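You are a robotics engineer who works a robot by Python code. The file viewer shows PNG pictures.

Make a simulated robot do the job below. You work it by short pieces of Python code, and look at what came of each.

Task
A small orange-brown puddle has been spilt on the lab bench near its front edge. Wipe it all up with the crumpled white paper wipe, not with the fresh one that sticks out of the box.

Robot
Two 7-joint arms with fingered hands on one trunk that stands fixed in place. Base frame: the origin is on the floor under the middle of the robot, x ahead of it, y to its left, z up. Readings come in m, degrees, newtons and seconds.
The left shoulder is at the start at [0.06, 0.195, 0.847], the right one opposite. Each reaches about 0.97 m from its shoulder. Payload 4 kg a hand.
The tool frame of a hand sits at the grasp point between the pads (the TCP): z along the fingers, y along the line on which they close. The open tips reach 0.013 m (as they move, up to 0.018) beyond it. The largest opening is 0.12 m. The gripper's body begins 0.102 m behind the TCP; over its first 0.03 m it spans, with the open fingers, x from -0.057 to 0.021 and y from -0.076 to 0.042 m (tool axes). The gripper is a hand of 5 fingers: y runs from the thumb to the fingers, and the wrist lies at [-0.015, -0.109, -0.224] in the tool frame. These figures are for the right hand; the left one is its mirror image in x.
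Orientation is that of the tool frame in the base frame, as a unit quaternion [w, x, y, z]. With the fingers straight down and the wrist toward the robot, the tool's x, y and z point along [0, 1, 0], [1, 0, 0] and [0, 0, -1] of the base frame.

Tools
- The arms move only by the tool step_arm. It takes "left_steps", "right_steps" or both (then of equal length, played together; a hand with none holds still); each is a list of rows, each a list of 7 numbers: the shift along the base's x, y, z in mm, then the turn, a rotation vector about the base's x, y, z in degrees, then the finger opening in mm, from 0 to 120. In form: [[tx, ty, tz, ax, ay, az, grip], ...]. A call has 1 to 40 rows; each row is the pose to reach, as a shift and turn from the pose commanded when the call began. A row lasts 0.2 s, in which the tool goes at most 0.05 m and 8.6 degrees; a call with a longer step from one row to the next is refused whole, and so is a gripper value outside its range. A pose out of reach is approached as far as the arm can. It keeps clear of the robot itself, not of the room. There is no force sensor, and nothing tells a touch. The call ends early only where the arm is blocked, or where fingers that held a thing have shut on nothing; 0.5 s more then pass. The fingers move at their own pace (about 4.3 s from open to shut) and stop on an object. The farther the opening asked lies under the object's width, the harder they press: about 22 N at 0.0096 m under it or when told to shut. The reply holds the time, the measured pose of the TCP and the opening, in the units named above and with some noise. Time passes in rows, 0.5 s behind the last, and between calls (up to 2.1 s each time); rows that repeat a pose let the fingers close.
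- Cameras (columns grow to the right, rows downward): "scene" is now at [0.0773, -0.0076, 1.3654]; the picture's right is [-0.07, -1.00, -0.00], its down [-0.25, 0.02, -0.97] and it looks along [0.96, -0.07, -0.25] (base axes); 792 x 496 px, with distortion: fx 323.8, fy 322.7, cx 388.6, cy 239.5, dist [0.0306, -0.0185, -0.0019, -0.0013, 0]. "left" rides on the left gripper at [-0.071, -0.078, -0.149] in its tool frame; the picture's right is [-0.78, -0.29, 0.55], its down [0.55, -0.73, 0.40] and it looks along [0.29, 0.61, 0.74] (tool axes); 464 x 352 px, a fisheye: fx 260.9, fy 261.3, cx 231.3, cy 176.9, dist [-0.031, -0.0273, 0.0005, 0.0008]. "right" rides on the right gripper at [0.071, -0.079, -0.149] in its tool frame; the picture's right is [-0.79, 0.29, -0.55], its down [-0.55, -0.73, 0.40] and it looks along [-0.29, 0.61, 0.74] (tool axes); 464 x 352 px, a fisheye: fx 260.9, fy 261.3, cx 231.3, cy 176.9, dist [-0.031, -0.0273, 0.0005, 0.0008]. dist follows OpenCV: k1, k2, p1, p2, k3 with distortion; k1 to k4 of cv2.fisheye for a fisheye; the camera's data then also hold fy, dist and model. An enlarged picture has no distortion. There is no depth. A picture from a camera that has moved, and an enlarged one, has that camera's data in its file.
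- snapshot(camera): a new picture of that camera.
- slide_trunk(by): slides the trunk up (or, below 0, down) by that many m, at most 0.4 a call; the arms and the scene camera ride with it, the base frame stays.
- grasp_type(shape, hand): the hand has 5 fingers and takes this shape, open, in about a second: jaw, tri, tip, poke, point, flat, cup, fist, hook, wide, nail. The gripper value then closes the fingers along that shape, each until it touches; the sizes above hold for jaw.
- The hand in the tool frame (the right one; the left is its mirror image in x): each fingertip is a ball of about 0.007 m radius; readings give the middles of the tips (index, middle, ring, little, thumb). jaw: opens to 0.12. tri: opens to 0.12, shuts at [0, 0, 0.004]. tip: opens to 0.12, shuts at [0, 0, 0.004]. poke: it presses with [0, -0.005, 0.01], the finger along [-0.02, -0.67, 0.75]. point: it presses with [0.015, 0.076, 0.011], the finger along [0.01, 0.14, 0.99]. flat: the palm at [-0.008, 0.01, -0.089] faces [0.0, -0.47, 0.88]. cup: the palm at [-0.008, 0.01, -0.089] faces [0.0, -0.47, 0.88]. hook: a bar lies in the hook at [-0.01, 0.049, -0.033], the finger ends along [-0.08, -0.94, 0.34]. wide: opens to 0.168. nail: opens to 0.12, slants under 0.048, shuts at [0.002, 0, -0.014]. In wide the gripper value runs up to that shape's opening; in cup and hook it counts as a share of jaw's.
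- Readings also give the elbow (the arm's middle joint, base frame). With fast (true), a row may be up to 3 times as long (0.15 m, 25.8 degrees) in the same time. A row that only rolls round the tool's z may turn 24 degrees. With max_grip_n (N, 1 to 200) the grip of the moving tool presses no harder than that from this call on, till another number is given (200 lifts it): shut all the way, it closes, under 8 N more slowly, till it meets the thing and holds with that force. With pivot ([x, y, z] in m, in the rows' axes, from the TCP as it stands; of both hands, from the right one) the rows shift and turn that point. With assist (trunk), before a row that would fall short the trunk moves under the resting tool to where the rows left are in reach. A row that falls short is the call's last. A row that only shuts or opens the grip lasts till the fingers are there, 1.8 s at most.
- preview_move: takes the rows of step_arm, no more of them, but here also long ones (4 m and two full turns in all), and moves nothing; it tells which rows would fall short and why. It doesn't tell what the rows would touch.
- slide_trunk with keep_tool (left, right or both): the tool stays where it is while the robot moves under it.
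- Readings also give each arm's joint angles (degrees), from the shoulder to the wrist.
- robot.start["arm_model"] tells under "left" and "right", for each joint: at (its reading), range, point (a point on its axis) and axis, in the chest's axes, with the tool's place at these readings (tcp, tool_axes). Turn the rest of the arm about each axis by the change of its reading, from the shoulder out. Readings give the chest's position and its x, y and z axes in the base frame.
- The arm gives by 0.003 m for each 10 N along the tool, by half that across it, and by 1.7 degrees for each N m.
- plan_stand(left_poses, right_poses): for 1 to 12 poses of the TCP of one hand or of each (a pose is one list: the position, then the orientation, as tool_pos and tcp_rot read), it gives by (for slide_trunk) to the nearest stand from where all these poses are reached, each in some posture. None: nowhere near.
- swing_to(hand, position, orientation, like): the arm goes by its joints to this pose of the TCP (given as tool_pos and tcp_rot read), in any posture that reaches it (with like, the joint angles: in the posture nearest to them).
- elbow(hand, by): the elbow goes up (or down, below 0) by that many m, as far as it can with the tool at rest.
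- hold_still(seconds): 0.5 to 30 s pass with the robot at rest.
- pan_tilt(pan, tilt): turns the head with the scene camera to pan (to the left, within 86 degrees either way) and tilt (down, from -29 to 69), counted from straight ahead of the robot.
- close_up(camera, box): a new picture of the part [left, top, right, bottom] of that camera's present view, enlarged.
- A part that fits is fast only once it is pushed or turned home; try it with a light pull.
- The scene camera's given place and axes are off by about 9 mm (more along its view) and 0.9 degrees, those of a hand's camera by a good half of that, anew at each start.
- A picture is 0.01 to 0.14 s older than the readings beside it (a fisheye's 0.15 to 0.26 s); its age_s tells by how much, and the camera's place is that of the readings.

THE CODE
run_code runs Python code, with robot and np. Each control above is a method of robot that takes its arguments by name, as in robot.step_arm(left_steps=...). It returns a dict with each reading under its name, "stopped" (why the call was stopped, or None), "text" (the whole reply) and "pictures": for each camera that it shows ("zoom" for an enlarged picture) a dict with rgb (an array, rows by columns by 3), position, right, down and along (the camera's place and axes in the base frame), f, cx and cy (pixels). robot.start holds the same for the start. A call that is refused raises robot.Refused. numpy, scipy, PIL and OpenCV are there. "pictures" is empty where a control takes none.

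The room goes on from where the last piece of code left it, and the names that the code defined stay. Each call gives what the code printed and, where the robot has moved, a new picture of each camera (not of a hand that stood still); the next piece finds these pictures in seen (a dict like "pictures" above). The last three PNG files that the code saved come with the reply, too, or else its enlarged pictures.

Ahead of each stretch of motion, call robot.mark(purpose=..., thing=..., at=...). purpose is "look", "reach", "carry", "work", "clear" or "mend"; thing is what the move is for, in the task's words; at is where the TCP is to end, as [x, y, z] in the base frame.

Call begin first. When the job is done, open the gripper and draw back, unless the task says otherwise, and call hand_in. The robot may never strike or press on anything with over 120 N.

Request:
begin()

```text
The code runs in /workdir/runs/start0.
t: 0.0
left_tool_pos: [0.5021, 0.1835, 1.1259]
left_tcp_rot: [-0.001, 0.707, 0.707, -0.001]
left_grip_width: 0.1199
left_shape: jaw
left_fingertips: [[-0.0053, 0.0669, 0.0056], [0.0112, 0.0672, 0.0044], [0.0285, 0.0681, -0.0005], [0.0433, 0.0689, -0.0181], [-0.0006, -0.0663, 0.0027]]
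left_joint angles: [-16.6, -1.6, 17.9, 84.0, -35.2, 76.1, 29.8]
left_elbow: [0.0831, 0.2951, 1.1852]
right_tool_pos: [0.5521, -0.3568, 1.1685]
right_tcp_rot: [0.0, 0.708, 0.707, -0.001]
right_grip_width: 0.1197
right_shape: jaw
right_fingertips: [[0.0054, 0.0667, 0.0056], [-0.0113, 0.0671, 0.0049], [-0.0282, 0.0679, 0.0004], [-0.0429, 0.0689, -0.0181], [-0.0001, -0.0668, 0.0028]]
right_joint angles: [-7.2, 11.1, 6.9, 48.4, -25.4, 86.1, 0.5]
right_elbow: [0.1658, -0.2945, 1.1726]
trunk travel left (down, up): [-0.269, 0.321]
chest position: [0.0015, -0.0009, 0.8462]
chest axes: [[1.0, 0.0, -0.0013], [0.0, 1.0, 0.0003], [0.0013, -0.0003, 1.0]]
head pan, tilt: [-4.0, 14.7]
at 0 s; pictures: scene, right, left
```

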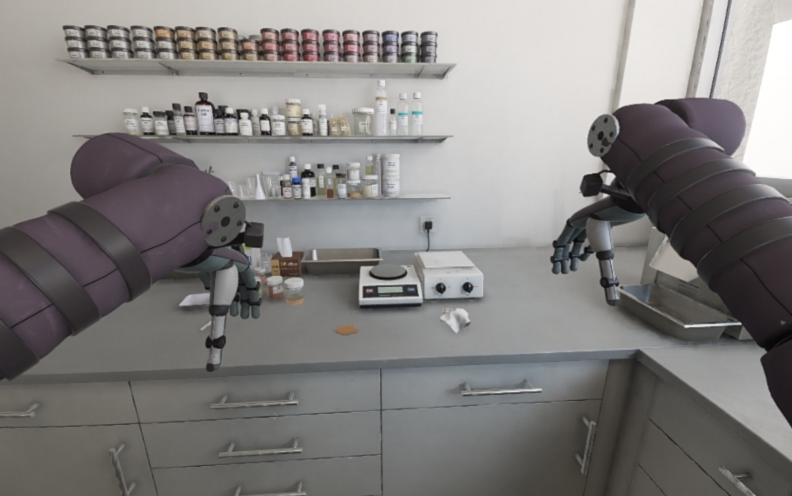

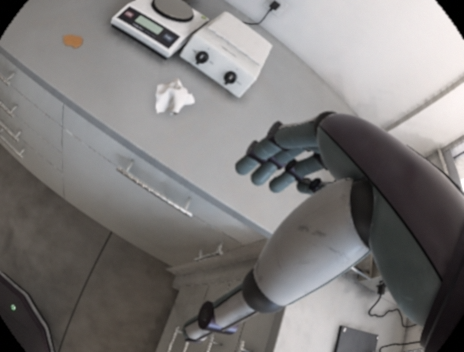

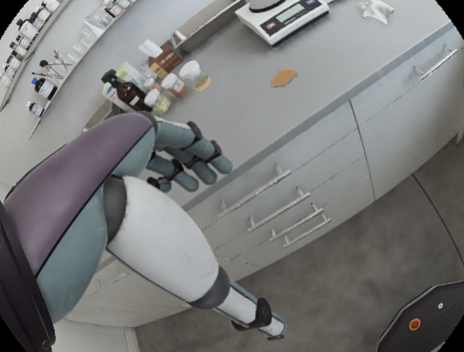

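```python
import numpy as np, cv2
from PIL import Image
S=robot.start
print(S.keys())
for k,p in S['pictures'].items():
    print(k,{a:(b if a!='rgb' else b.shape) for a,b in p.items()})
print(S['arm_model'])
z1=robot.close_up(camera='scene',box=[310,260,510,385])
z2=robot.close_up(camera='scene',box=[420,295,490,340])
z3=robot.close_up(camera='right',box=[130,60,220,130])
for z in (z1,z2,z3):
    print({a:(b if a!='rgb' else b.shape) for a,b in z['pictures']['zoom'].items()})
```

```text
dict_keys(['stopped', 'text', 't', 'left_tool_pos', 'left_tcp_rot', 'left_grip_width', 'left_shape', 'left_fingertips', 'left_joint angles', 'left_elbow', 'right_tool_pos', 'right_tcp_rot', 'right_grip_width', 'right_shape', 'right_fingertips', 'right_joint angles', 'right_elbow', 'trunk travel left (down, up)', 'chest position', 'chest axes', 'head pan, tilt', 'pictures', 'arm_model'])
scene {'position': array([ 0.0773, -0.0076,  1.3654]), 'right': array([-6.910e-02, -9.976e-01, -2.000e-04]), 'down': array([-0.2537,  0.0177, -0.9671]), 'along': array([ 0.9648, -0.0668, -0.2543]), 'f': 323.8, 'cx': 388.6, 'cy': 239.5, 'fy': 322.7, 'dist': array([ 0.0306, -0.0185, -0.0019, -0.0013,  0.    ]), 'model': 'radial', 'age_s': 0.047, 'rgb': (496, 792, 3)}
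right {'position': array([ 0.4751, -0.2869,  1.3163]), 'right': array([ 0.2922, -0.784 ,  0.5476]), 'down': array([-0.7343, -0.5507, -0.3967]), 'along': array([ 0.6126, -0.2863, -0.7368]), 'f': 260.9, 'cx': 231.3, 'cy': 176.9, 'fy': 261.3, 'dist': array([-0.031 , -0.0273,  0.0005,  0.0008]), 'model': 'fisheye', 'age_s': 0.227, 'rgb': (352, 464, 3)}
left {'position': array([0.4234, 0.113 , 1.2753]), 'right': array([-0.2903, -0.7851, -0.5472]), 'down': array([-0.7359,  0.5487, -0.3968]), 'along': array([ 0.6117,  0.2874, -0.7369]), 'f': 260.9, 'cx': 231.3, 'cy': 176.9, 'fy': 261.3, 'dist': array([-0.031 , -0.0273,  0.0005,  0.0008]), 'model': 'fisheye', 'age_s': 0.176, 'rgb': (352, 464, 3)}
{'left': {'at': [-16.6, -1.55, 17.87, 83.96, -35.23, 76.13, 29.82], 'range': [[-129.0, 129.0], [-84.0, 118.0], [-147.0, 147.0], [2.0, 147.0], [-164.0, 164.0], [-115.0, 115.0], [-172.0, 172.0]], 'point': [[0.0591, 0.1378, -0.1558], [0.0589, 0.1949, 0.0003], [0.056, 0.2319, 0.0993], [0.0804, 0.2986, 0.3384], [0.1685, 0.2591, 0.4085], [0.3906, 0.1993, 0.5041], [0.4328, 0.1993, 0.4483]], 'axis': [[-0.0012, 0.3432, 0.9393], [0.286, 0.9002, -0.3285], [0.0272, -0.3503, -0.9363], [0.5662, 0.7773, -0.2744], [-0.8164, 0.4829, -0.3168], [0.3969, 0.8676, 0.2997], [-0.603, 0.0003, 0.7977]], 'slides': [False, False, False, False, False, False, False], 'tcp': [0.4995, 0.1842, 0.2806], 'tool_axes': [[0.0001, 1.0, -0.0002], [1.0, -0.0001, 0.0015], [0.0015, -0.0002, -1.0]]}, 'right': {'at': [-7.16, 11.07, 6.9, 48.36, -25.4, 86.07, 0.53], 'range': [[-129.0, 129.0], [-84.0, 118.0], [-147.0, 147.0], [2.0, 147.0], [-164.0, 164.0], [-115.0, 115.0], [-172.0, 172.0]], 'point': [[0.0591, -0.1375, -0.1557], [0.0589, -0.1944, 0.0004], [0.0789, -0.2276, 0.0988], [0.1614, -0.294, 0.3246], [0.2377, -0.3091, 0.4151],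 [0.4395, -0.3717, 0.547], [0.4817, -0.3717, 0.4912]], 'axis': [[0.0012, 0.3427, -0.9395], [-0.1251, 0.9321, 0.3398], [0.1893, -0.3138, 0.9305], [-0.2412, 0.9037, 0.3538], [0.8371, 0.0093, 0.5469], [-0.0073, 1.0, -0.0058], [0.6031, -0.0002, -0.7977]], 'slides': [False, False, False, False, False, False, False], 'tcp': [0.5485, -0.3568, 0.3235], 'tool_axes': [[0.0, 1.0, -0.0003], [1.0, 0.0, 0.0016], [0.0016, -0.0002, -1.0]]}}
{'position': array([ 0.0773, -0.0076,  1.3654]), 'right': array([-6.910e-02, -9.976e-01, -2.000e-04]), 'down': array([-0.2537,  0.0177, -0.9671]), 'along': array([ 0.9648, -0.0668, -0.2543]), 'f': 1285.2, 'cx': 311.2, 'cy': -80.9, 'age_s': 0.047, 'rgb': (498, 792, 3)}
{'position': array([ 0.0773, -0.0076,  1.3654]), 'right': array([-6.910e-02, -9.976e-01, -2.000e-04]), 'down': array([-0.2537,  0.0177, -0.9671]), 'along': array([ 0.9648, -0.0668, -0.2543]), 'f': 3576.7, 'cx': -336.5, 'cy': -614.9, 'age_s': 0.047, 'rgb': (498, 792, 3)}
{'position': array([ 0.4751, -0.2869,  1.3163]), 'right': array([ 0.2922, -0.784 ,  0.5476]), 'down': array([-0.7343, -0.5507, -0.3967]), 'along': array([ 0.6126, -0.2863, -0.7368]), 'f': 1142.9, 'cx': 513.7, 'cy': 631.5, 'age_s': 0.227, 'rgb': (464, 464, 3)}
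at 0 s; pictures: 002_zoom.png, 003_zoom.png, 004_zoom.png
```

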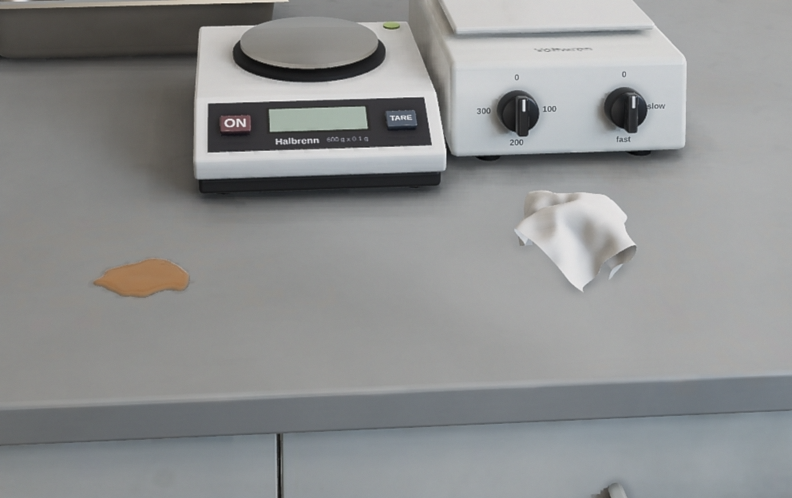

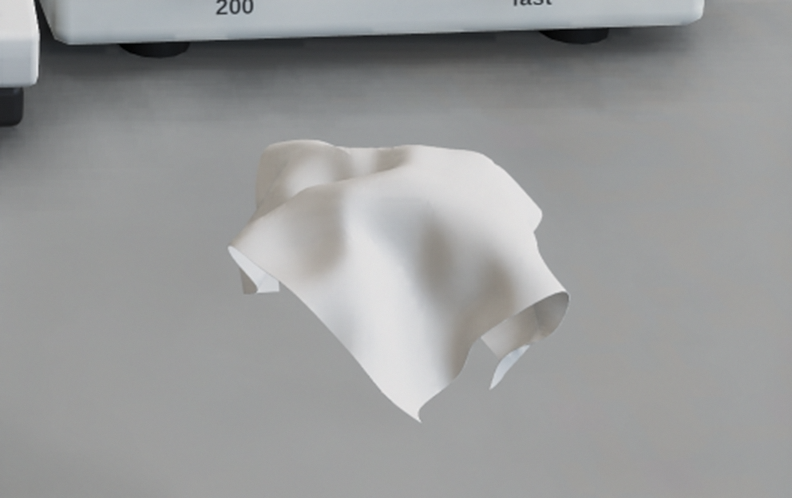

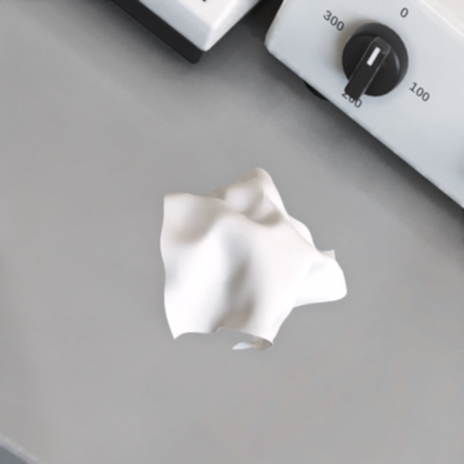

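```python
Z={}
Z['s1']=z1['pictures']['zoom'];Z['s2']=z2['pictures']['zoom'];Z['r1']=z3['pictures']['zoom']
Z['l1']=robot.close_up(camera='left',box=[340,0,410,60])['pictures']['zoom']
Z['l2']=robot.close_up(camera='left',box=[230,0,340,110])['pictures']['zoom']
Z['r2']=robot.close_up(camera='right',box=[50,0,190,100])['pictures']['zoom']
for k in ('l1','l2','r2'):
    print({a:(b if a!='rgb' else b.shape) for a,b in Z[k].items()})
```

```text
{'position': array([0.4234, 0.113 , 1.2753]), 'right': array([-0.2903, -0.7851, -0.5472]), 'down': array([-0.7359,  0.5487, -0.3968]), 'along': array([ 0.6117,  0.2874, -0.7369]), 'f': 676.9, 'cx': -330.3, 'cy': 801.5, 'age_s': 0.176, 'rgb': (464, 464, 3)}
{'position': array([0.4234, 0.113 , 1.2753]), 'right': array([-0.2903, -0.7851, -0.5472]), 'down': array([-0.7359,  0.5487, -0.3968]), 'along': array([ 0.6117,  0.2874, -0.7369]), 'f': 709.2, 'cx': 33.9, 'cy': 649.8, 'age_s': 0.176, 'rgb': (464, 464, 3)}
{'position': array([ 0.4751, -0.2869,  1.3163]), 'right': array([ 0.2922, -0.784 ,  0.5476]), 'down': array([-0.7343, -0.5507, -0.3967]), 'along': array([ 0.6126, -0.2863, -0.7368]), 'f': 445.2, 'cx': 537.3, 'cy': 561.9, 'age_s': 0.227, 'rgb': (464, 464, 3)}
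at 0 s; pictures: 005_zoom.png, 006_zoom.png, 007_zoom.png
```

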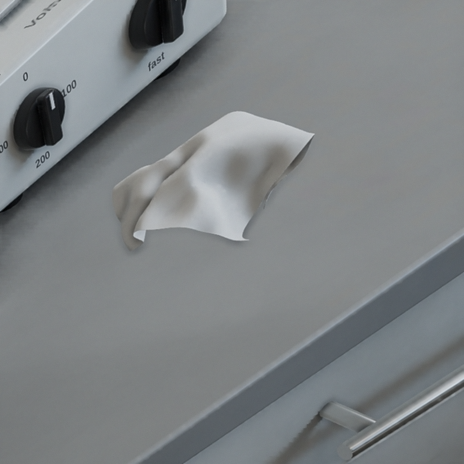

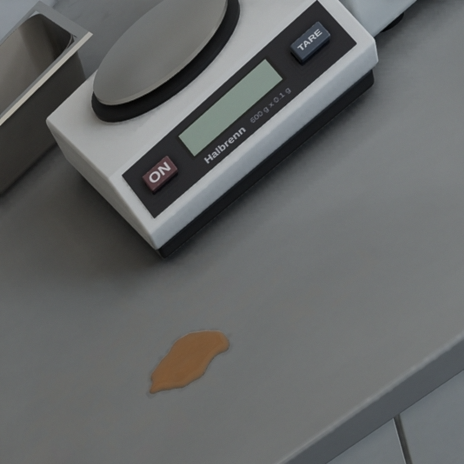

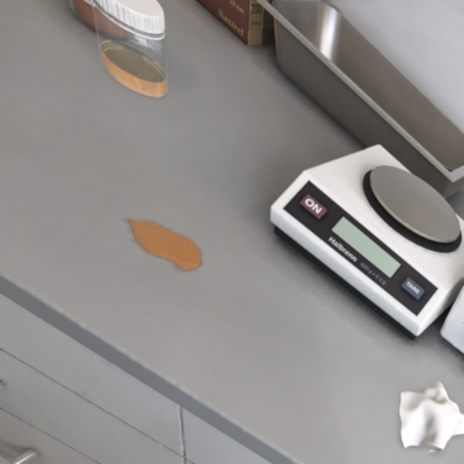

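```python
def ray(p,u,v):
    if p.get('model')=='fisheye':
        K=np.array([[p['f'],0,p['cx']],[0,p['fy'],p['cy']],[0,0,1]])
        x,y=cv2.fisheye.undistortPoints(np.array([[[u,v]]],float),K,np.array(p['dist'],float))[0,0]
    elif p.get('model')=='radial':
        K=np.array([[p['f'],0,p['cx']],[0,p['fy'],p['cy']],[0,0,1]])
        x,y=cv2.undistortPoints(np.array([[[u,v]]],float),K,np.array(p['dist'],float))[0,0]
    else:
        x,y=(u-p['cx'])/p['f'],(v-p['cy'])/p['f']
    d=np.array(p['along'])+x*np.array(p['right'])+y*np.array(p['down'])
    return np.array(p['position']),d/np.linalg.norm(d)
def tri(*obs):
    A=np.zeros((3,3));b=np.zeros(3);R=[]
    for p,u,v in obs:
        o,d=ray(p,u,v);M=np.eye(3)-np.outer(d,d);A+=M;b+=M@o;R.append((o,M))
    x=np.linalg.solve(A,b)
    return x.round(4),[round(float(np.linalg.norm(M@(x-o)))*1000,1) for o,M in R]
def onz(p,u,v,z):
    o,d=ray(p,u,v);return (o+d*(z-o[2])/d[2]).round(4)
def proj(p,X):
    X=np.atleast_2d(X)-np.array(p['position'])
    c=np.stack([X@np.array(p['right']),X@np.array(p['down']),X@np.array(p['along'])],1)
    if p.get('model')=='fisheye':
        K=np.array([[p['f'],0,p['cx']],[0,p['fy'],p['cy']],[0,0,1]])
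        return cv2.fisheye.projectPoints(c[None].astype(float),np.zeros(3),np.zeros(3),K,np.array(p['dist'],float))[0][0]
    if p.get('model')=='radial':
        K=np.array([[p['f'],0,p['cx']],[0,p['fy'],p['cy']],[0,0,1]])
        return cv2.projectPoints(c.astype(float),np.zeros(3),np.zeros(3),K,np.array(p['dist'],float))[0][:,0]
    return np.stack([c[:,0]/c[:,2]*p['f']+p['cx'],c[:,1]/c[:,2]*p['f']+p['cy']],1)
print('ON',tri((Z['s1'],235,123),(Z['l2'],160,173),(Z['r2'],313,206)))
print('TARE',tri((Z['s1'],401,118),(Z['l2'],311,40),(Z['r2'],413,288)))
print('puddle tip',tri((Z['s1'],95,282),(Z['l2'],151,391),(Z['r2'],129,220)))
print(' l-r',tri((Z['l2'],151,391),(Z['r2'],129,220)))
print(' s-l',tri((Z['s1'],95,282),(Z['l2'],151,391)))
print(' s-r',tri((Z['s1'],95,282),(Z['r2'],129,220)))
print('wipe front tip',tri((Z['s2'],420,421),(Z['l1'],248,240),(Z['r1'],174,338)))
print('wipe front tip alt',tri((Z['s2'],420,421),(Z['l1'],248,240)))
print('wipe left corner',tri((Z['s2'],229,247),(Z['l1'],134,234),(Z['r1'],165,195)))
print('wipe right corner',tri((Z['s2'],568,294),(Z['l1'],314,134),(Z['r1'],272,343)))
def pud(p):
    im=p['rgb'].astype(int);m=((im[...,0]-im[...,2])>40).astype(np.uint8)
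    return m
for k,c in (('s1',(145,278)),('l2',(190,362)),('r2',(165,245))):
    m=pud(Z[k]);n,l,st,ce=cv2.connectedComponentsWithStats(m);i=l[c[1],c[0]];print(k,ce[i],st[i])
```

```text
ON (array([ 1.0075, -0.0102,  0.9608]), [4.1, 0.8, 3.5])
TARE (array([ 1.0084, -0.1409,  0.9608]), [4.0, 0.7, 4.7])
puddle tip (array([0.8749, 0.0885, 0.9035]), [3.8, 1.9, 2.0])
 l-r (array([0.8752, 0.0899, 0.9048]), [0.0, 0.0])
 s-l (array([0.8964, 0.0886, 0.8878]), [0.3, 0.3])
 s-r (array([0.8717, 0.0865, 0.9052]), [2.7, 2.7])
wipe front tip (array([ 0.8395, -0.2433,  0.9035]), [2.5, 1.8, 4.3])
wipe front tip alt (array([ 0.8389, -0.2446,  0.9015]), [0.4, 0.4])
wipe left corner (array([ 0.8852, -0.205 ,  0.9273]), [3.0, 1.3, 4.3])
wipe right corner (array([ 0.8417, -0.2791,  0.9356]), [2.8, 2.0, 4.5])
s1 [144.03779193 277.59575372] [  95  259   93   37 2355]
l2 [187.44765784 359.03869654] [ 151  332   76   59 2455]
r2 [166.37164557 244.1164557 ] [ 129  220   72   50 1975]
at 0 s; pictures: none, as the robot has not moved
```

```python
from scipy.spatial.transform import Rotation as Rot
R0=Rot.from_matrix(np.array([[0,1,0],[1,0,0],[0,0,-1]],float).T)
def ori(tilt,yaw,roll=0):
    return Rot.from_euler('z',yaw,degrees=True)*Rot.from_euler('y',-tilt,degrees=True)*Rot.from_euler('x',roll,degrees=True)*R0
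def q(R):
    x=R.as_quat();return [float(x[3]),float(x[0]),float(x[1]),float(x[2])]
def Rq(w): return Rot.from_quat([w[1],w[2],w[3],w[0]])
for t in (0,5,10,15,20):
    print('grasp',t,robot.plan_stand(right_poses=[[0.875,-0.25,0.912]+q(ori(t,0))])['text'])
for t in (10,15,20,25,30):
    print('wipe',t,robot.plan_stand(right_poses=[[0.90,0.10,0.912]+q(ori(t,15)),[0.90,0.0,0.912]+q(ori(t,15))])['text'])
# top-down maps
def topdown(p,z,x0=0.68,x1=1.12,y0=-0.40,y1=0.30,res=0.001):
    xs=np.arange(x1,x0,-res);ys=np.arange(y1,y0,-res)
    Y,X=np.meshgrid(ys,xs);P=np.stack([X.ravel(),Y.ravel(),np.full(X.size,z)],1)
    uv=proj(p,P).reshape(X.shape+(2,)).astype(np.float32)
    return cv2.remap(p['rgb'],uv[...,0],uv[...,1],cv2.INTER_LINEAR)
zs=robot.close_up(camera='scene',box=[250,240,520,390])['pictures']['zoom']
Z['s3']=zs
def grid(im,x1=1.12,y1=0.30,res=0.001,step=0.05):
    im=im.copy()
    for x in np.arange(0,2,step):
        r=int(round((x1-x)/res))
        if 0<=r<im.shape[0]: cv2.line(im,(0,r),(im.shape[1],r),(0,160,255),1);cv2.putText(im,'%.2f'%x,(2,r-2),0,0.35,(255,255,0))
    for y in np.arange(-1,1,step):
        c=int(round((y1-y)/res))
        if 0<=c<im.shape[1]: cv2.line(im,(c,0),(c,im.shape[0]),(0,160,255),1);cv2.putText(im,'%.2f'%y,(c+2,im.shape[0]-4),0,0.35,(255,255,0))
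    return im
Image.fromarray(grid(topdown(zs,0.90))).save('td_s.png')
Image.fromarray(grid(topdown(S['pictures']['right'],0.90))).save('td_r.png')
Image.fromarray(grid(topdown(S['pictures']['left'],0.90))).save('td_l.png')
```

```text
grasp 0 by: None
grasp 5 by: None
grasp 10 by: 0.2
grasp 15 by: 0.2
grasp 20 by: 0.2
wipe 10 by: None
wipe 15 by: None
wipe 20 by: None
wipe 25 by: None
wipe 30 by: 0.2
at 0 s; pictures: scene, td_s.png, td_r.png, td_l.png
```

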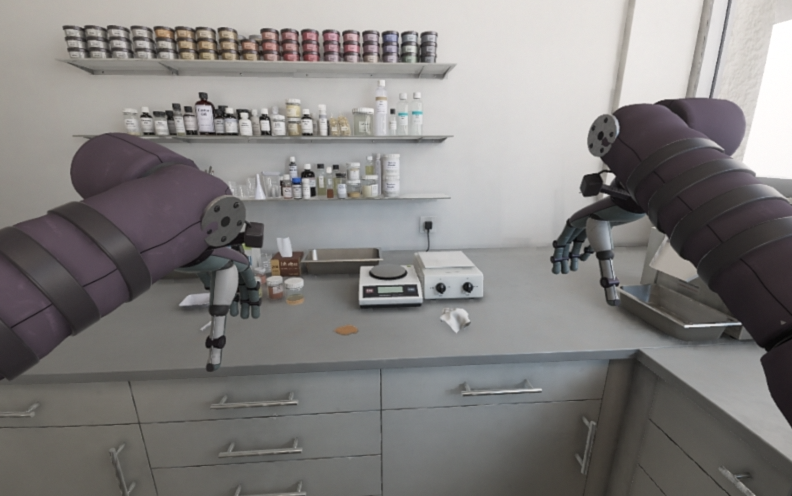

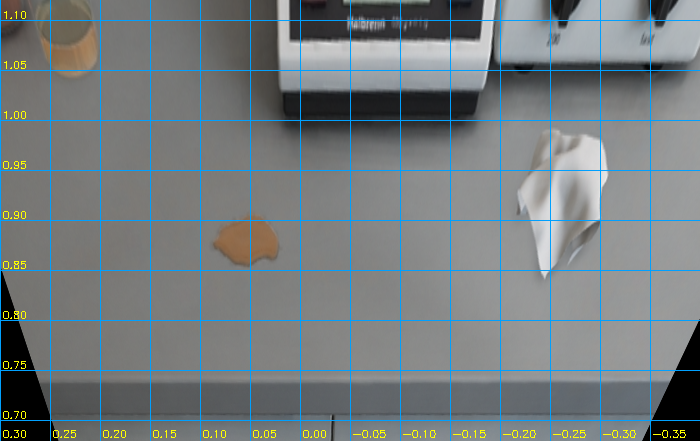

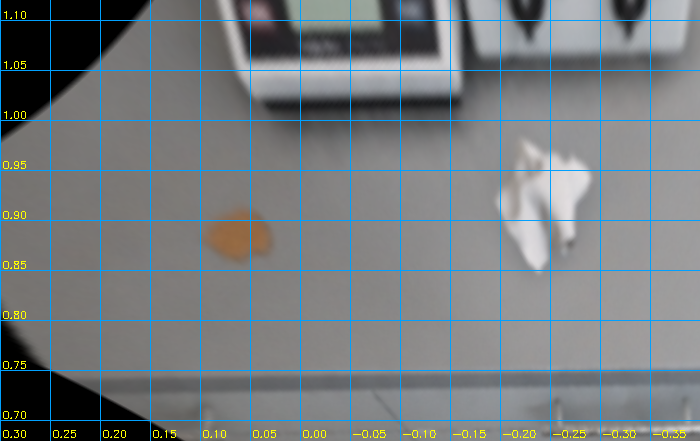

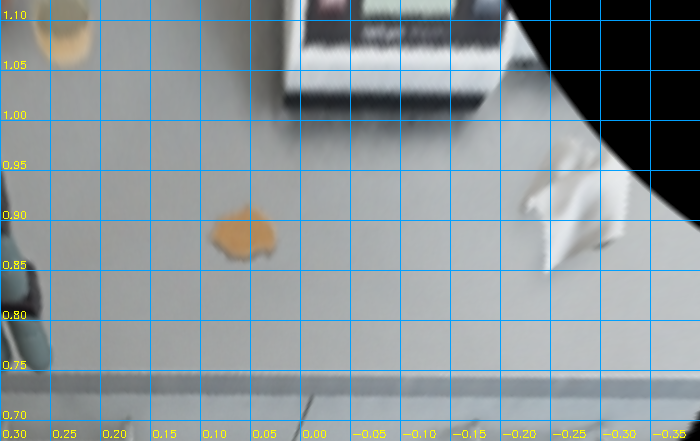

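```python
M=S['arm_model']['right']
def fk(qd,M=M):
    pts=[np.array(p,float) for p in M['point']];ax=[np.array(a,float) for a in M['axis']]
    tcp=np.array(M['tcp'],float);T=np.array(M['tool_axes'],float)
    for i in range(7):
        R=Rot.from_rotvec(ax[i]/np.linalg.norm(ax[i])*np.radians(qd[i]-M['at'][i]));o=pts[i].copy()
        for j in range(i+1,7):
            pts[j]=o+R.apply(pts[j]-o);ax[j]=R.apply(ax[j])
        tcp=o+R.apply(tcp-o);T=R.apply(T)
    return tcp,T,pts
for e in (2,10,20,30,40,50):
    a=list(M['at']);a[3]=e;t,T,p=fk(a);print(e,round(np.linalg.norm(p[5]-p[1]),4))
W=np.array([-0.015,-0.109,-0.224])
for nm,P,yaws in (('grasp',[0.882,-0.245,0.925],(0,)),('wipe',[0.91,0.09,0.915],(15,20))):
  for yaw in yaws:
    for t in (10,15,20,25,30,35):
        w=np.array(P)+ori(t,yaw).apply(W)
        print(nm,yaw,t,w.round(3),round(np.linalg.norm(w-[0.06,-0.195,1.047]),3))
Z['r3']=robot.close_up(camera='right',box=[145,68,205,122])['pictures']['zoom']
Z['l3']=robot.close_up(camera='left',box=[352,0,402,36])['pictures']['zoom']
Z['s4']=robot.close_up(camera='scene',box=[325,315,369,345])['pictures']['zoom']
```

```text
2 0.7107
10 0.7153
20 0.7161
30 0.7116
40 0.7016
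50 0.6864
grasp 0 10 [ 0.736 -0.26   1.127] 0.684
grasp 0 15 [ 0.719 -0.26   1.113] 0.665
grasp 0 20 [ 0.703 -0.26   1.098] 0.648
grasp 0 25 [ 0.689 -0.26   1.082] 0.633
grasp 0 30 [ 0.676 -0.26   1.064] 0.619
grasp 0 35 [ 0.664 -0.26   1.046] 0.608
wipe 15 10 [0.773 0.038 1.117] 0.753
wipe 15 15 [0.756 0.033 1.103] 0.735
wipe 15 20 [0.741 0.029 1.088] 0.718
wipe 15 25 [0.727 0.025 1.072] 0.703
wipe 15 30 [0.715 0.022 1.054] 0.69
wipe 15 35 [0.704 0.019 1.036] 0.678
wipe 20 10 [0.778 0.026 1.117] 0.754
wipe 20 15 [0.762 0.02  1.103] 0.736
wipe 20 20 [0.747 0.015 1.088] 0.719
wipe 20 25 [0.733 0.01  1.072] 0.704
wipe 20 30 [0.721 0.005 1.054] 0.691
wipe 20 35 [7.100e-01 1.000e-03 1.036e+00] 0.68
at 0 s; pictures: 020_zoom.png, 021_zoom.png, 022_zoom.png
```

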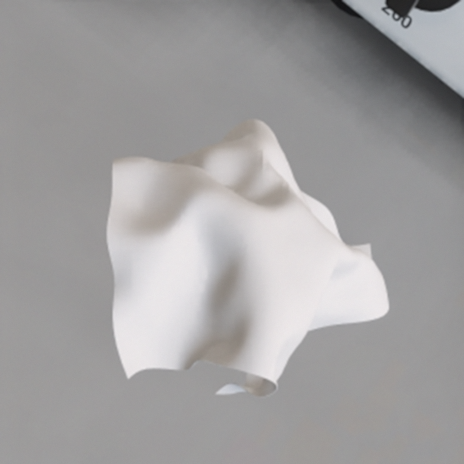

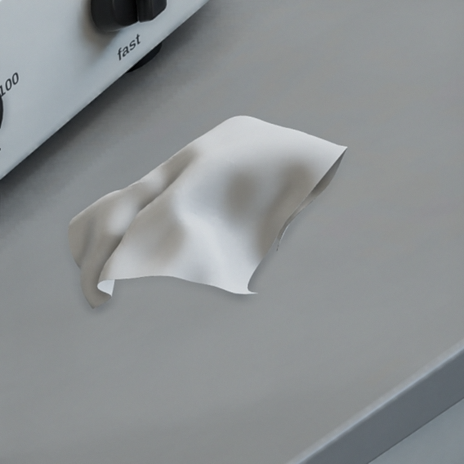

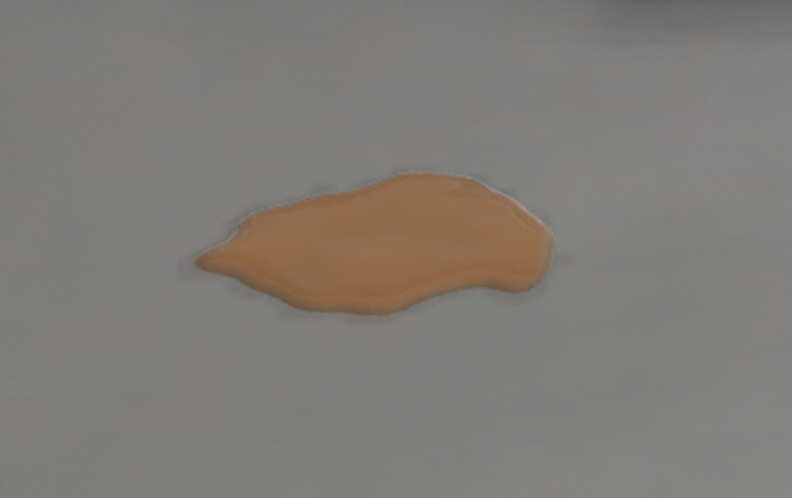

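```python
robot.mark(purpose='reach',thing='crumpled white paper wipe',at=[0.882,-0.243,0.93])
r=robot.slide_trunk(by=0.2,keep_tool='right')
print(r['text'])
P1={c:robot.snapshot(camera=c)['pictures'][c] for c in ('scene','left','right')}
def zoom_at(cam,X,half,p=None,asp=None):
    p=p or robot.snapshot(camera=cam)['pictures'][cam]
    u,v=proj(p,np.array(X,float))[0];H,Wd=p['rgb'].shape[:2]
    a=asp or (0.63 if cam=='scene' else 1.0)
    box=[int(max(0,u-half)),int(max(0,v-half*a)),int(min(Wd,u+half)),int(min(H,v+half*a))]
    return robot.close_up(camera=cam,box=box)['pictures']['zoom']
Z['s5']=zoom_at('scene',[0.885,-0.245,0.92],45,P1['scene'])
Z['l5']=zoom_at('left',[0.885,-0.245,0.92],24,P1['left'])
```

```text
t: 3.5
left_tool_pos: [0.5023, 0.184, 1.3256]
left_tcp_rot: [-0.002, 0.707, 0.707, -0.001]
left_grip_width: 0.1199
left_shape: jaw
left_fingertips: [[-0.0053, 0.0669, 0.0056], [0.0112, 0.0672, 0.0044], [0.0285, 0.0681, -0.0005], [0.0433, 0.0689, -0.0181], [-0.0006, -0.0663, 0.0027]]
left_joint angles: [-15.9, -1.5, 18.5, 84.0, -35.2, 76.2, 29.8]
left_elbow: [0.0831, 0.3, 1.3862]
right_tool_pos: [0.5523, -0.3575, 1.169]
right_tcp_rot: [0.0, 0.708, 0.707, -0.001]
right_grip_width: 0.1198
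right_shape: jaw
right_fingertips: [[0.0054, 0.0667, 0.0056], [-0.0113, 0.0671, 0.0049], [-0.0282, 0.0679, 0.0004], [-0.0429, 0.0689, -0.0181], [-0.0001, -0.0668, 0.0028]]
right_joint angles: [-2.9, -2.4, -1.2, 97.4, -22.8, 49.1, 4.4]
right_elbow: [0.0812, -0.3175, 1.3777]
trunk travel left (down, up): [-0.469, 0.121]
chest position: [0.0011, 0.0, 1.0463]
chest axes: [[1.0, 0.0, -0.0011], [0.0, 1.0, 0.0003], [0.0011, -0.0003, 1.0]]
head pan, tilt: [-4.0, 14.7]
at 4 s; pictures: scene, left, 027_zoom.png, 028_zoom.png
```

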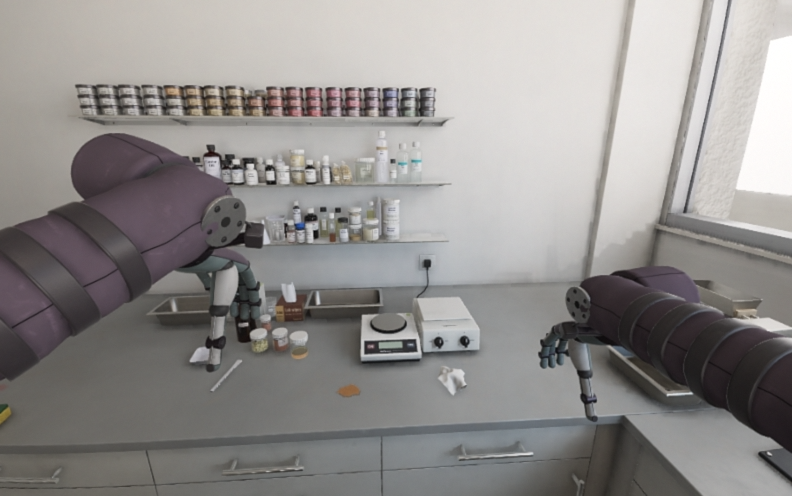

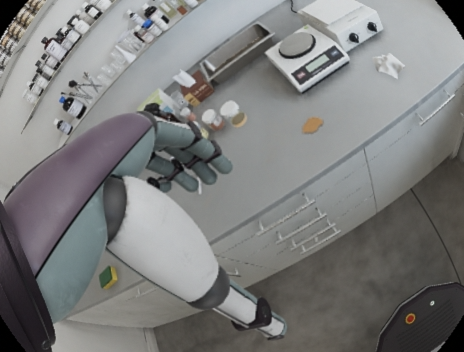

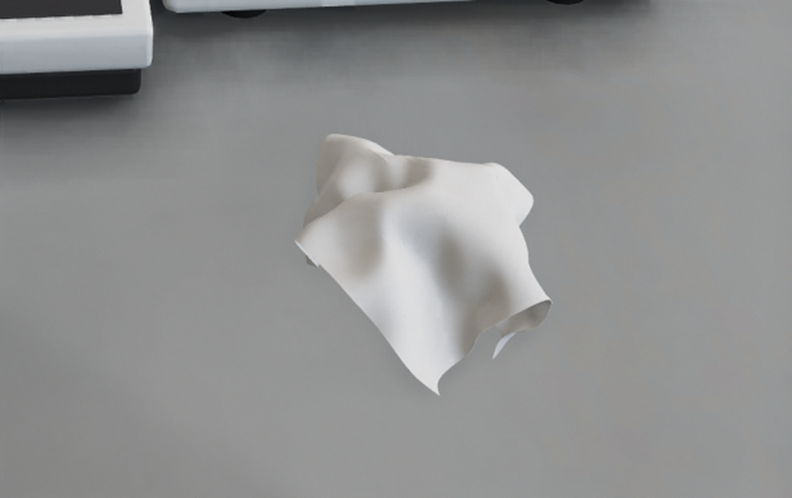

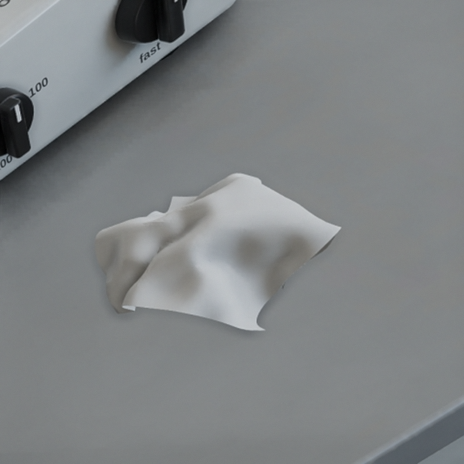

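```python
obs_tip=[('s2',420,421),('s5',439,394),('l3',256,293),('l5',265,331),('r3',129,378)]
tip,res=tri(*[(Z[k],u,v) for k,u,v in obs_tip]);print(tip,res)
print('s only',tri((Z['s2'],420,421),(Z['s5'],439,394)),'l only',tri((Z['l3'],256,293),(Z['l5'],265,331)))
A={}
for k,u,v in obs_tip:
    p=dict(Z[k]);uv=proj(p,tip)[0];p['cx']+=u-uv[0];p['cy']+=v-uv[1];A[k]=p
polys={'s2':[(229,247),(257,212),(258,160),(270,145),(310,139),(350,147),(420,144),(485,153),(520,185),(542,214),(535,235),(545,262),(569,294),(562,325),(530,350),(492,390),(420,421),(385,395),(330,335),(280,292),(245,294)],
's5':[(295,241),(316,198),(318,160),(326,134),(360,138),(392,154),(440,158),(500,164),(520,180),(534,202),(521,226),(530,265),(551,301),(545,320),(515,335),(493,358),(439,394),(415,375),(370,318),(320,266),(307,263)],
'l3':[(69,220),(110,193),(135,182),(190,143),(232,116),(250,116),(347,147),(330,185),(290,225),(277,250),(250,280),(256,293),(230,292),(160,276),(114,280),(110,298),(93,307),(75,260)],
'l5':[(96,235),(120,223),(155,211),(168,210),(172,197),(198,195),(235,173),(260,179),(300,205),(341,227),(325,250),(285,285),(260,312),(265,331),(240,329),(190,314),(135,308),(118,313),(105,285)],
'r3':[(113,160),(135,156),(175,160),(225,140),(253,119),(270,127),(300,185),(330,210),(343,244),(371,244),(372,260),(389,300),(384,317),(310,330),(280,375),(275,392),(262,397),(216,395),(129,378),(115,330),(106,240)]}
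g=np.mgrid[0.80:0.98:0.002,-0.32:-0.17:0.002,0.902:0.98:0.002];P=g.reshape(3,-1).T;ok=np.ones(len(P),bool)
for k,pl in polys.items():
    m=np.zeros(A[k]['rgb'].shape[:2],np.uint8);cv2.fillPoly(m,[np.array(pl,np.int32)],1);m=cv2.dilate(m,np.ones((7,7)))
    uv=proj(A[k],P).round().astype(int);ins=(uv[:,0]>=0)&(uv[:,1]>=0)&(uv[:,0]<m.shape[1])&(uv[:,1]<m.shape[0])
    o=np.zeros(len(P),bool);o[ins]=m[uv[ins,1],uv[ins,0]]>0;ok&=o
V=ok.reshape(g.shape[1:]);Hh=np.where(V,g[2],0.902).max(2)-0.902
print(P[ok].min(0),P[ok].max(0),P[ok].mean(0))
print('      ',' '.join('%3d'%(-y*1000) for y in g[1][0,::-3,0]))
for i in range(Hh.shape[0]-1,-1,-3): print('%.3f '%g[0][i,0,0],' '.join('%3d'%round(h*1000) for h in Hh[i,::-3]))
```

```text
[ 0.8382 -0.2438  0.904 ] [2.1, 1.6, 1.1, 1.6, 4.9]
s only (array([ 0.8491, -0.2482,  0.8948]), [0.5, 0.5]) l only (array([ 0.8362, -0.243 ,  0.9042]), [0.3, 0.3])
[ 0.8   -0.294  0.902] [ 0.96  -0.206  0.978] [ 0.87882364 -0.24783172  0.9308142 ]
       172 178 184 190 196 202 208 214 220 226 232 238 244 250 256 262 268 274 280 286 292 298 304 310 316
0.978    0   0   0   0   0   0   0   0   0   0   0   0   0   0   0   0   0   0   0   0   0   0   0   0   0
0.972    0   0   0   0   0   0   0   0   0   0   0   0   0   0   0   0   0   0   0   0   0   0   0   0   0
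0.966    0   0   0   0   0   0   0   0   0   0   0   0   0   0   0   0   0   0   0   0   0   0   0   0   0
0.960    0   0   0   0   0   0   0   0   0   0   0   0   0   0   0   0   0   0   0   0   0   0   0   0   0
0.954    0   0   0   0   0   0   0   0   0   0   0   0   6   2   2   0   0   0   0   0   0   0   0   0   0
0.948    0   0   0   0   0   0   0   0   0   0   0  14  10   8   8   6   0   4   2   0   0   0   0   0   0
0.942    0   0   0   0   0   0   0   0   0   0  24  20  16  14  12  12   6   8   8   2   0   0   0   0   0
0.936    0   0   0   0   0   0   0   0   0  24  28  26  22  18  18  16  12  14  12   8   2   0   0   0   0
0.930    0   0   0   0   0   0   0   0   0  30  30  30  28  24  22  22  18  18  18  14   8   0   0   0   0
0.924    0   0   0   0   0   0   0   0   0  34  34  34  32  28  28  26  22  24  22  18  14   0   0   0   0
0.918    0   0   0   0   0   0   0   0  16  36  38  36  36  32  32  30  28  28  28  24  18   0   0   0   0
0.912    0   0   0   0   0   0   0   0  26  40  40  40  38  36  36  34  34  32  32  28  22   0   0   0   0
0.906    0   0   0   0   0   0   0  18  30  42  44  42  40  40  40  38  38  36  36  30  24   0   0   0   0
0.900    0   0   0   0   0   0   0  24  32  44  46  44  44  44  44  42  42  42  38  32  24   0   0   0   0
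0.894    0   0   0   0   0   0  20  28  36  48  48  48  48  48  48  46  46  44  38  32   0   0   0   0   0
0.888    0   0   0   0   0   0  26  34  40  52  52  50  50  50  50  50  48  46  40  32   0   0   0   0   0
0.882    0   0   0   0   0   0  30  38  44  54  54  54  54  54  52  52  50  46  40   0   0   0   0   0   0
0.876    0   0   0   0   0   0  36  42  48  58  56  56  56  56  56  54  50  46  40   0   0   0   0   0   0
0.870    0   0   0   0   0   0  40  48  52  60  60  60  60  60  58  56  50  44  34   0   0   0   0   0   0
0.864    0   0   0   0   0   0  44  52  56  64  62  62  62  62  60  56  50  44  12   0   0   0   0   0   0
0.858    0   0   0   0   0   0   0  56  62  66  66  66  66  64  60  54  48  42  18   0   0   0   0   0   0
0.852    0   0   0   0   0   0   0  60  66  68  68  68  68  66  60  54  48  42  24   0   0   0   0   0   0
0.846    0   0   0   0   0   0   0  64  70  72  72  72  72  66  60  54  48  42  30   0   0   0   0   0   0
0.840    0   0   0   0   0   0   0  68  76  74  74  74  70  64  58  52  46  40   0   0   0   0   0   0   0
0.834    0   0   0   0   0   0   0  72  76  76  76  76  70  64  58  52  46  40   0   0   0   0   0   0   0
0.828    0   0   0   0   0   0   0   0  76  76  76  74  68  62  56  50   0   0   0   0   0   0   0   0   0
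0.822    0   0   0   0   0   0   0   0  76  76  76  74  68  62  56   0   0   0   0   0   0   0   0   0   0
0.816    0   0   0   0   0   0   0   0   0  76  76  74  68  62   0   0   0   0   0   0   0   0   0   0   0
0.810    0   0   0   0   0   0   0   0   0  76  76  72  66   0   0   0   0   0   0   0   0   0   0   0   0
0.804    0   0   0   0   0   0   0   0   0   0  76  72   0   0   0   0   0   0   0   0   0   0   0   0   0
at 4 s; pictures: none, as the robot has not moved
```

```python
cmd={'p':np.array(r['right_tool_pos'],float),'R':Rq(r['right_tcp_rot']),'g':120.0}
def rows_from(poses):
    return [list(map(float,np.r_[(np.array(p)-cmd['p'])*1000,np.degrees((R*cmd['R'].inv()).as_rotvec()),g])) for p,R,g in poses]
def brief(r):
    R=Rq(r['right_tcp_rot']);tips=np.array(r['right_tool_pos'])+R.apply(np.array(r['right_fingertips']))
    print('t',r['t'],'stopped',r['stopped'],'pos',r['right_tool_pos'],'err mm',((np.array(r['right_tool_pos'])-cmd['p'])*1000).round(1),'rot err',np.degrees((R*cmd['R'].inv()).as_rotvec()).round(2),'grip',r['right_grip_width'])
    print(' joints',r['right_joint angles'],'chest',r['chest position']);print(' tips',tips.round(4).tolist())
def play(poses,**kw):
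    rows=rows_from(poses)
    r=robot.step_arm(right_steps=rows,**kw)
    cmd['p'],cmd['R'],cmd['g']=np.array(poses[-1][0],float),poses[-1][1],poses[-1][2]
    brief(r)
    if r['stopped']: print(r['text'])
    return r
def ease(n):
    s=np.arange(1,n+1)/n;return 0.5-0.5*np.cos(np.pi*s)
def bez(pts,s):
    pts=[np.array(p,float) for p in pts]
    while len(pts)>1: pts=[a+(b-a)*s for a,b in zip(pts[:-1],pts[1:])]
    return pts[0]
def seg(p1,R1,g1,n,via=(),start=None):
    p0,Ra,g0=start or (cmd['p'],cmd['R'],cmd['g'])
    rv=(R1*Ra.inv()).as_rotvec()
    return [(bez([p0,*via,p1],s),Rot.from_rotvec(rv*s)*Ra,g0+(g1-g0)*s) for s in ease(n)]
path=seg([0.876,-0.242,0.99],ori(10,0),104,15,via=[[0.83,-0.25,1.12]])
pv=robot.preview_move(right_steps=rows_from(path+[([0.882,-0.242,0.925],ori(10,0),104)]));print(pv['text'])
```

```text
every row is in reach
right fingertips at the last pose, as now bent (base frame): [[0.947, -0.235, 0.932], [0.947, -0.252, 0.932], [0.947, -0.269, 0.937], [0.945, -0.284, 0.955], [0.814, -0.242, 0.912]]
at 4 s; pictures: scene
```

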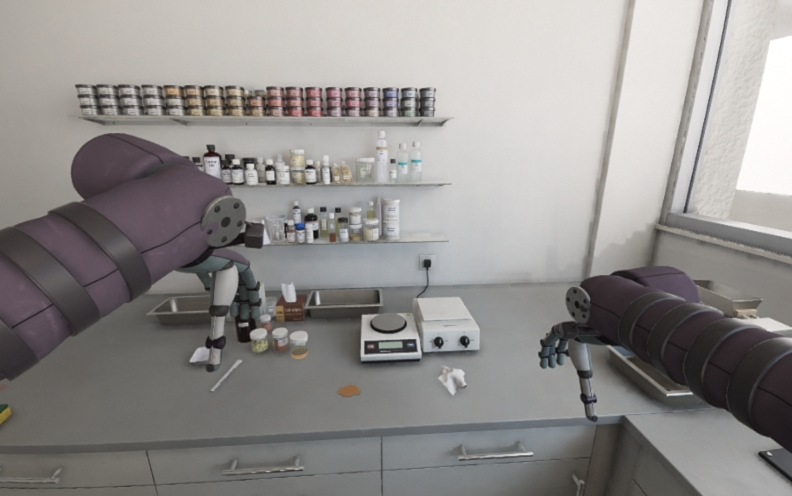

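```python
robot.mark(purpose='reach',thing='crumpled white paper wipe',at=[0.882,-0.242,0.927])
print(np.linalg.norm(np.diff(np.array(rows_from(path))[:,:3],axis=0),axis=1).max())
r=play(path)
P2={c:robot.snapshot(camera=c)['pictures'][c] for c in ('scene','left','right')}
Z['r6']=zoom_at('right',[0.885,-0.245,0.92],85,P2['right'])
Z['l6']=zoom_at('left',[0.885,-0.245,0.95],40,P2['left'])
Z['s6']=zoom_at('scene',[0.885,-0.245,0.95],70,P2['scene'])
```

```text
44.77783386750566
t 7.9 stopped None pos [0.8739, -0.2407, 0.9903] err mm [-2.1  1.3  0.3] rot err [-0.09  0.01  0.15] grip 0.1033
 joints [-4.2, 52.9, -0.5, 52.5, -32.8, 30.6, 17.0] chest [0.002, 0.0002, 1.0462]
 tips [[0.9347, -0.2344, 0.9956], [0.9341, -0.2519, 0.996], [0.9329, -0.2678, 1.0008], [0.9318, -0.2834, 1.0159], [0.8153, -0.2414, 0.9762]]
at 8 s; pictures: scene, right, 036_zoom.png, 037_zoom.png, 038_zoom.png
```

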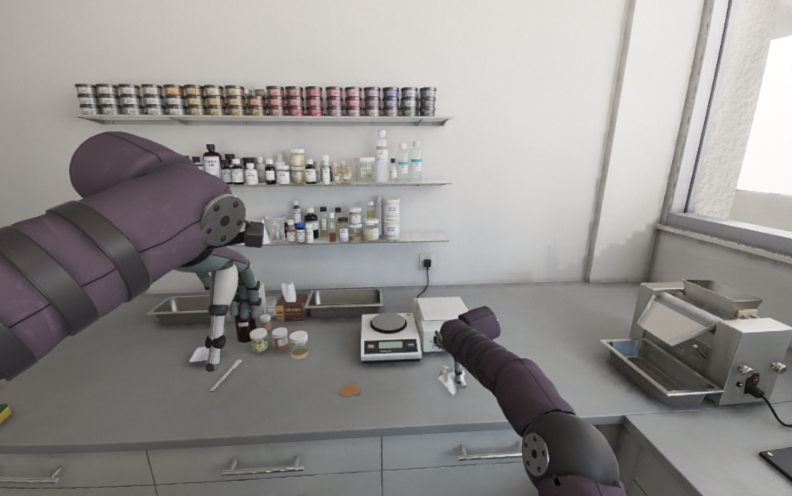

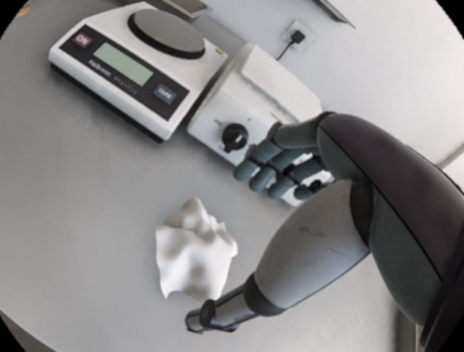

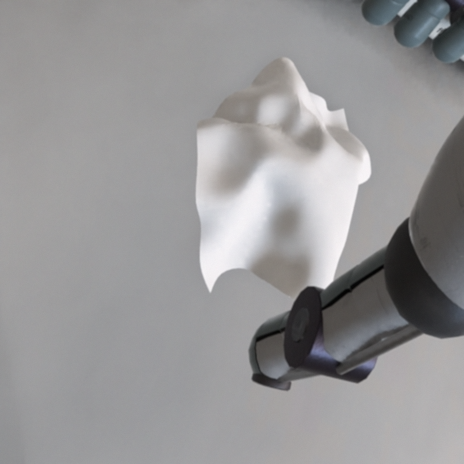

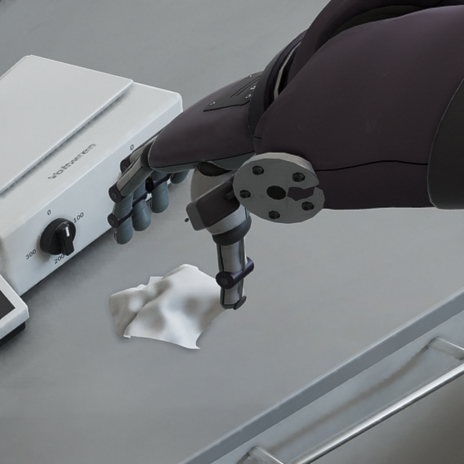

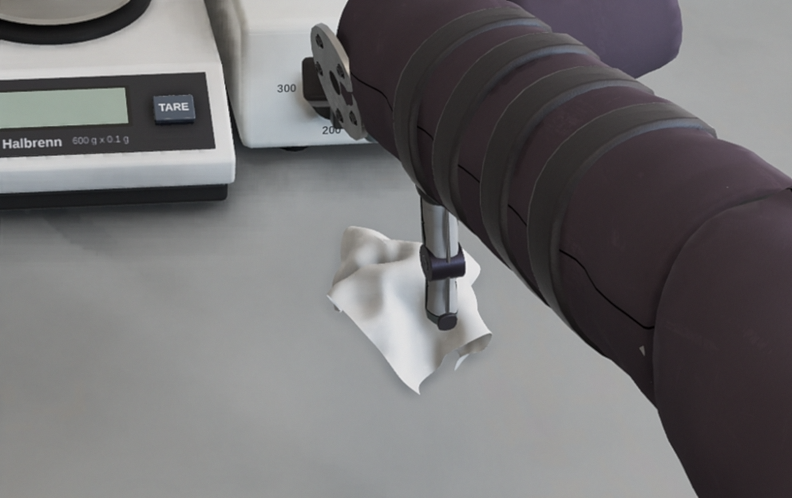

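```python
Z['r7']=zoom_at('right',[1.0,-0.075,0.95],75,P2['right'])
Z['l7']=zoom_at('left',[0.96,-0.03,0.92],52,P2['left'])
Z['s7']=zoom_at('scene',[0.95,-0.03,0.92],70,P2['scene'])
```

```text
at 8 s; pictures: 040_zoom.png, 041_zoom.png, 042_zoom.png
```

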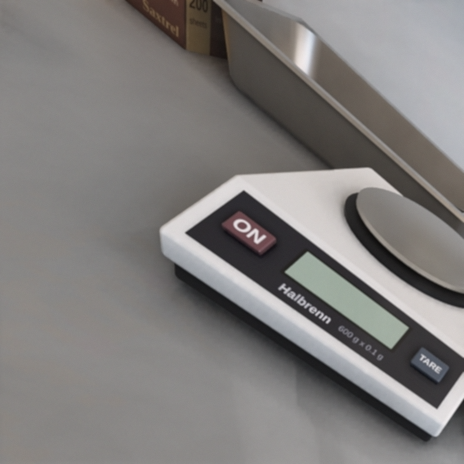

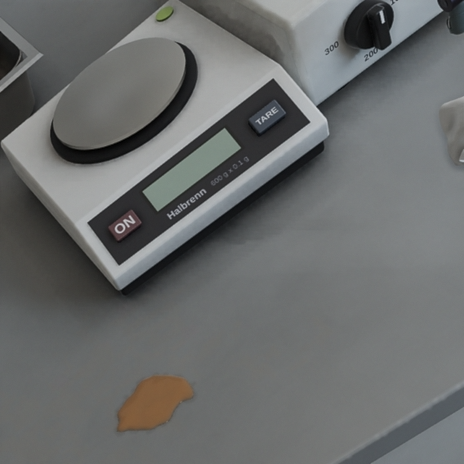

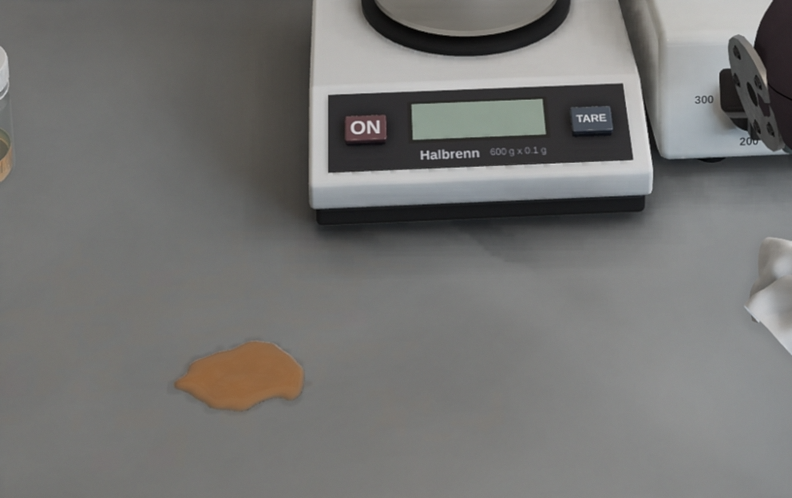

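```python
from scipy.optimize import least_squares
OB={'ON':[('s1',235,123),('l2',160,173),('r2',313,206),('r7',249,232),('l7',125,225),('s7',366,128)],
'TARE':[('s1',401,118),('l2',311,40),('r2',413,288),('r7',431,364),('l7',267,116),('s7',591,118),('s6',174,107)],
'd_tl':[('s1',269,109),('l2',179,136),('r2',343,216),('r7',307,251),('l7',143,191),('s7',412,104)],
'd_br':[('s1',367,128),('l2',281,77),('r2',391,278),('r7',391,350),('l7',240,145),('s7',546,134)],
'ptip':[('s1',95,282),('s4',196,263),('l2',150,391),('r2',129,220),('l7',118,430),('s7',175,384)],
'pc':[('s1',144,277.6),('l2',187.4,359),('r2',166.4,244.1)],
'tip':obs_tip+[('r6',210,292),('l6',199,349),('s6',420,393)],
'lc':[('s2',229,247),('s5',295,241),('l3',98,286),('l5',122,307),('r3',113,162),('r6',197,126)],
'bc':[('r3',371,244),('r6',344,108),('l5',172,197)],
'thumb':[('s6',441,316),('l6',232,300),('r6',269,360)]}
def corr(p,e):
    B=np.stack([p['right'],p['down'],p['along']],1);p=dict(p)
    p['position']=np.array(p['position'])+B@e[:3];B=B@Rot.from_rotvec(e[3:]).as_matrix()
    p['right'],p['down'],p['along']=B[:,0],B[:,1],B[:,2];return p
names=list(OB);X0=np.array([tri(*[(Z[k],u,v) for k,u,v in OB[n]])[0] for n in names])
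ci={'s':0,'l':1,'r':2};sig=np.array([[.005,.005,.007]+[np.radians(.55)]*3,[.003,.003,.004]+[np.radians(.33)]*3,[.003,.003,.004]+[np.radians(.33)]*3])
def f(x):
    E=x[:18].reshape(3,6);X=x[18:].reshape(-1,3);res=list((E/sig).ravel())
    for n,Xi in zip(names,X):
        for k,u,v in OB[n]:
            o,d=ray(corr(Z[k],E[ci[k[0]]]),u,v);w=Xi-o
            res+=list((w-d*(w@d))/(0.002 if n=='thumb' else 0.0008))
    res+=list((X[names.index('thumb')]-[0.8153,-0.2414,0.9762])/0.001)
    return np.array(res)
sol=least_squares(f,np.r_[np.zeros(18),X0.ravel()],x_scale=0.001)
E=sol.x[:18].reshape(3,6);print((E[:,:3]*1000).round(1),np.degrees(E[:,3:]).round(2),sol.cost)
sd=np.sqrt(np.diag(np.linalg.inv(sol.jac.T@sol.jac)))[18:].reshape(-1,3)
for n,Xi,s_ in zip(names,sol.x[18:].reshape(-1,3),sd):print(n,Xi.round(4),(s_*1000).round(1))
def C(p,cam): return corr(p,E[ci[cam[0]]])
```

```text
[[ 2.  -4.  -6.3]
 [-0.8 -2.9 -0.8]
 [ 0.3 -2.7  5.2]] [[ 0.11 -0.37  0.22]
 [-0.41 -0.24 -0.41]
 [-0.39 -0.23  0.65]] 26.058371254752082
ON [ 1.0241 -0.0071  0.9553] [2.2 1.6 1.9]
TARE [ 1.0243 -0.1402  0.9556] [2.3 1.6 2. ]
d_tl [ 1.0393 -0.0346  0.9603] [2.3 1.6 1.9]
d_br [ 1.0215 -0.1128  0.949 ] [2.3 1.6 2. ]
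ptip [0.888  0.0938 0.8979] [2.3 1.5 2.1]
pc [0.8898 0.0588 0.8991] [2.5 1.5 2.2]
tip [ 0.8459 -0.2427  0.9015] [1.9 1.5 2. ]
lc [ 0.8935 -0.2044  0.9242] [2.  1.5 2. ]
bc [ 0.9572 -0.2769  0.9043] [2.4 1.7 2.5]
thumb [ 0.8148 -0.2412  0.9756] [1.  0.9 1. ]
at 8 s; pictures: none, as the robot has not moved
```

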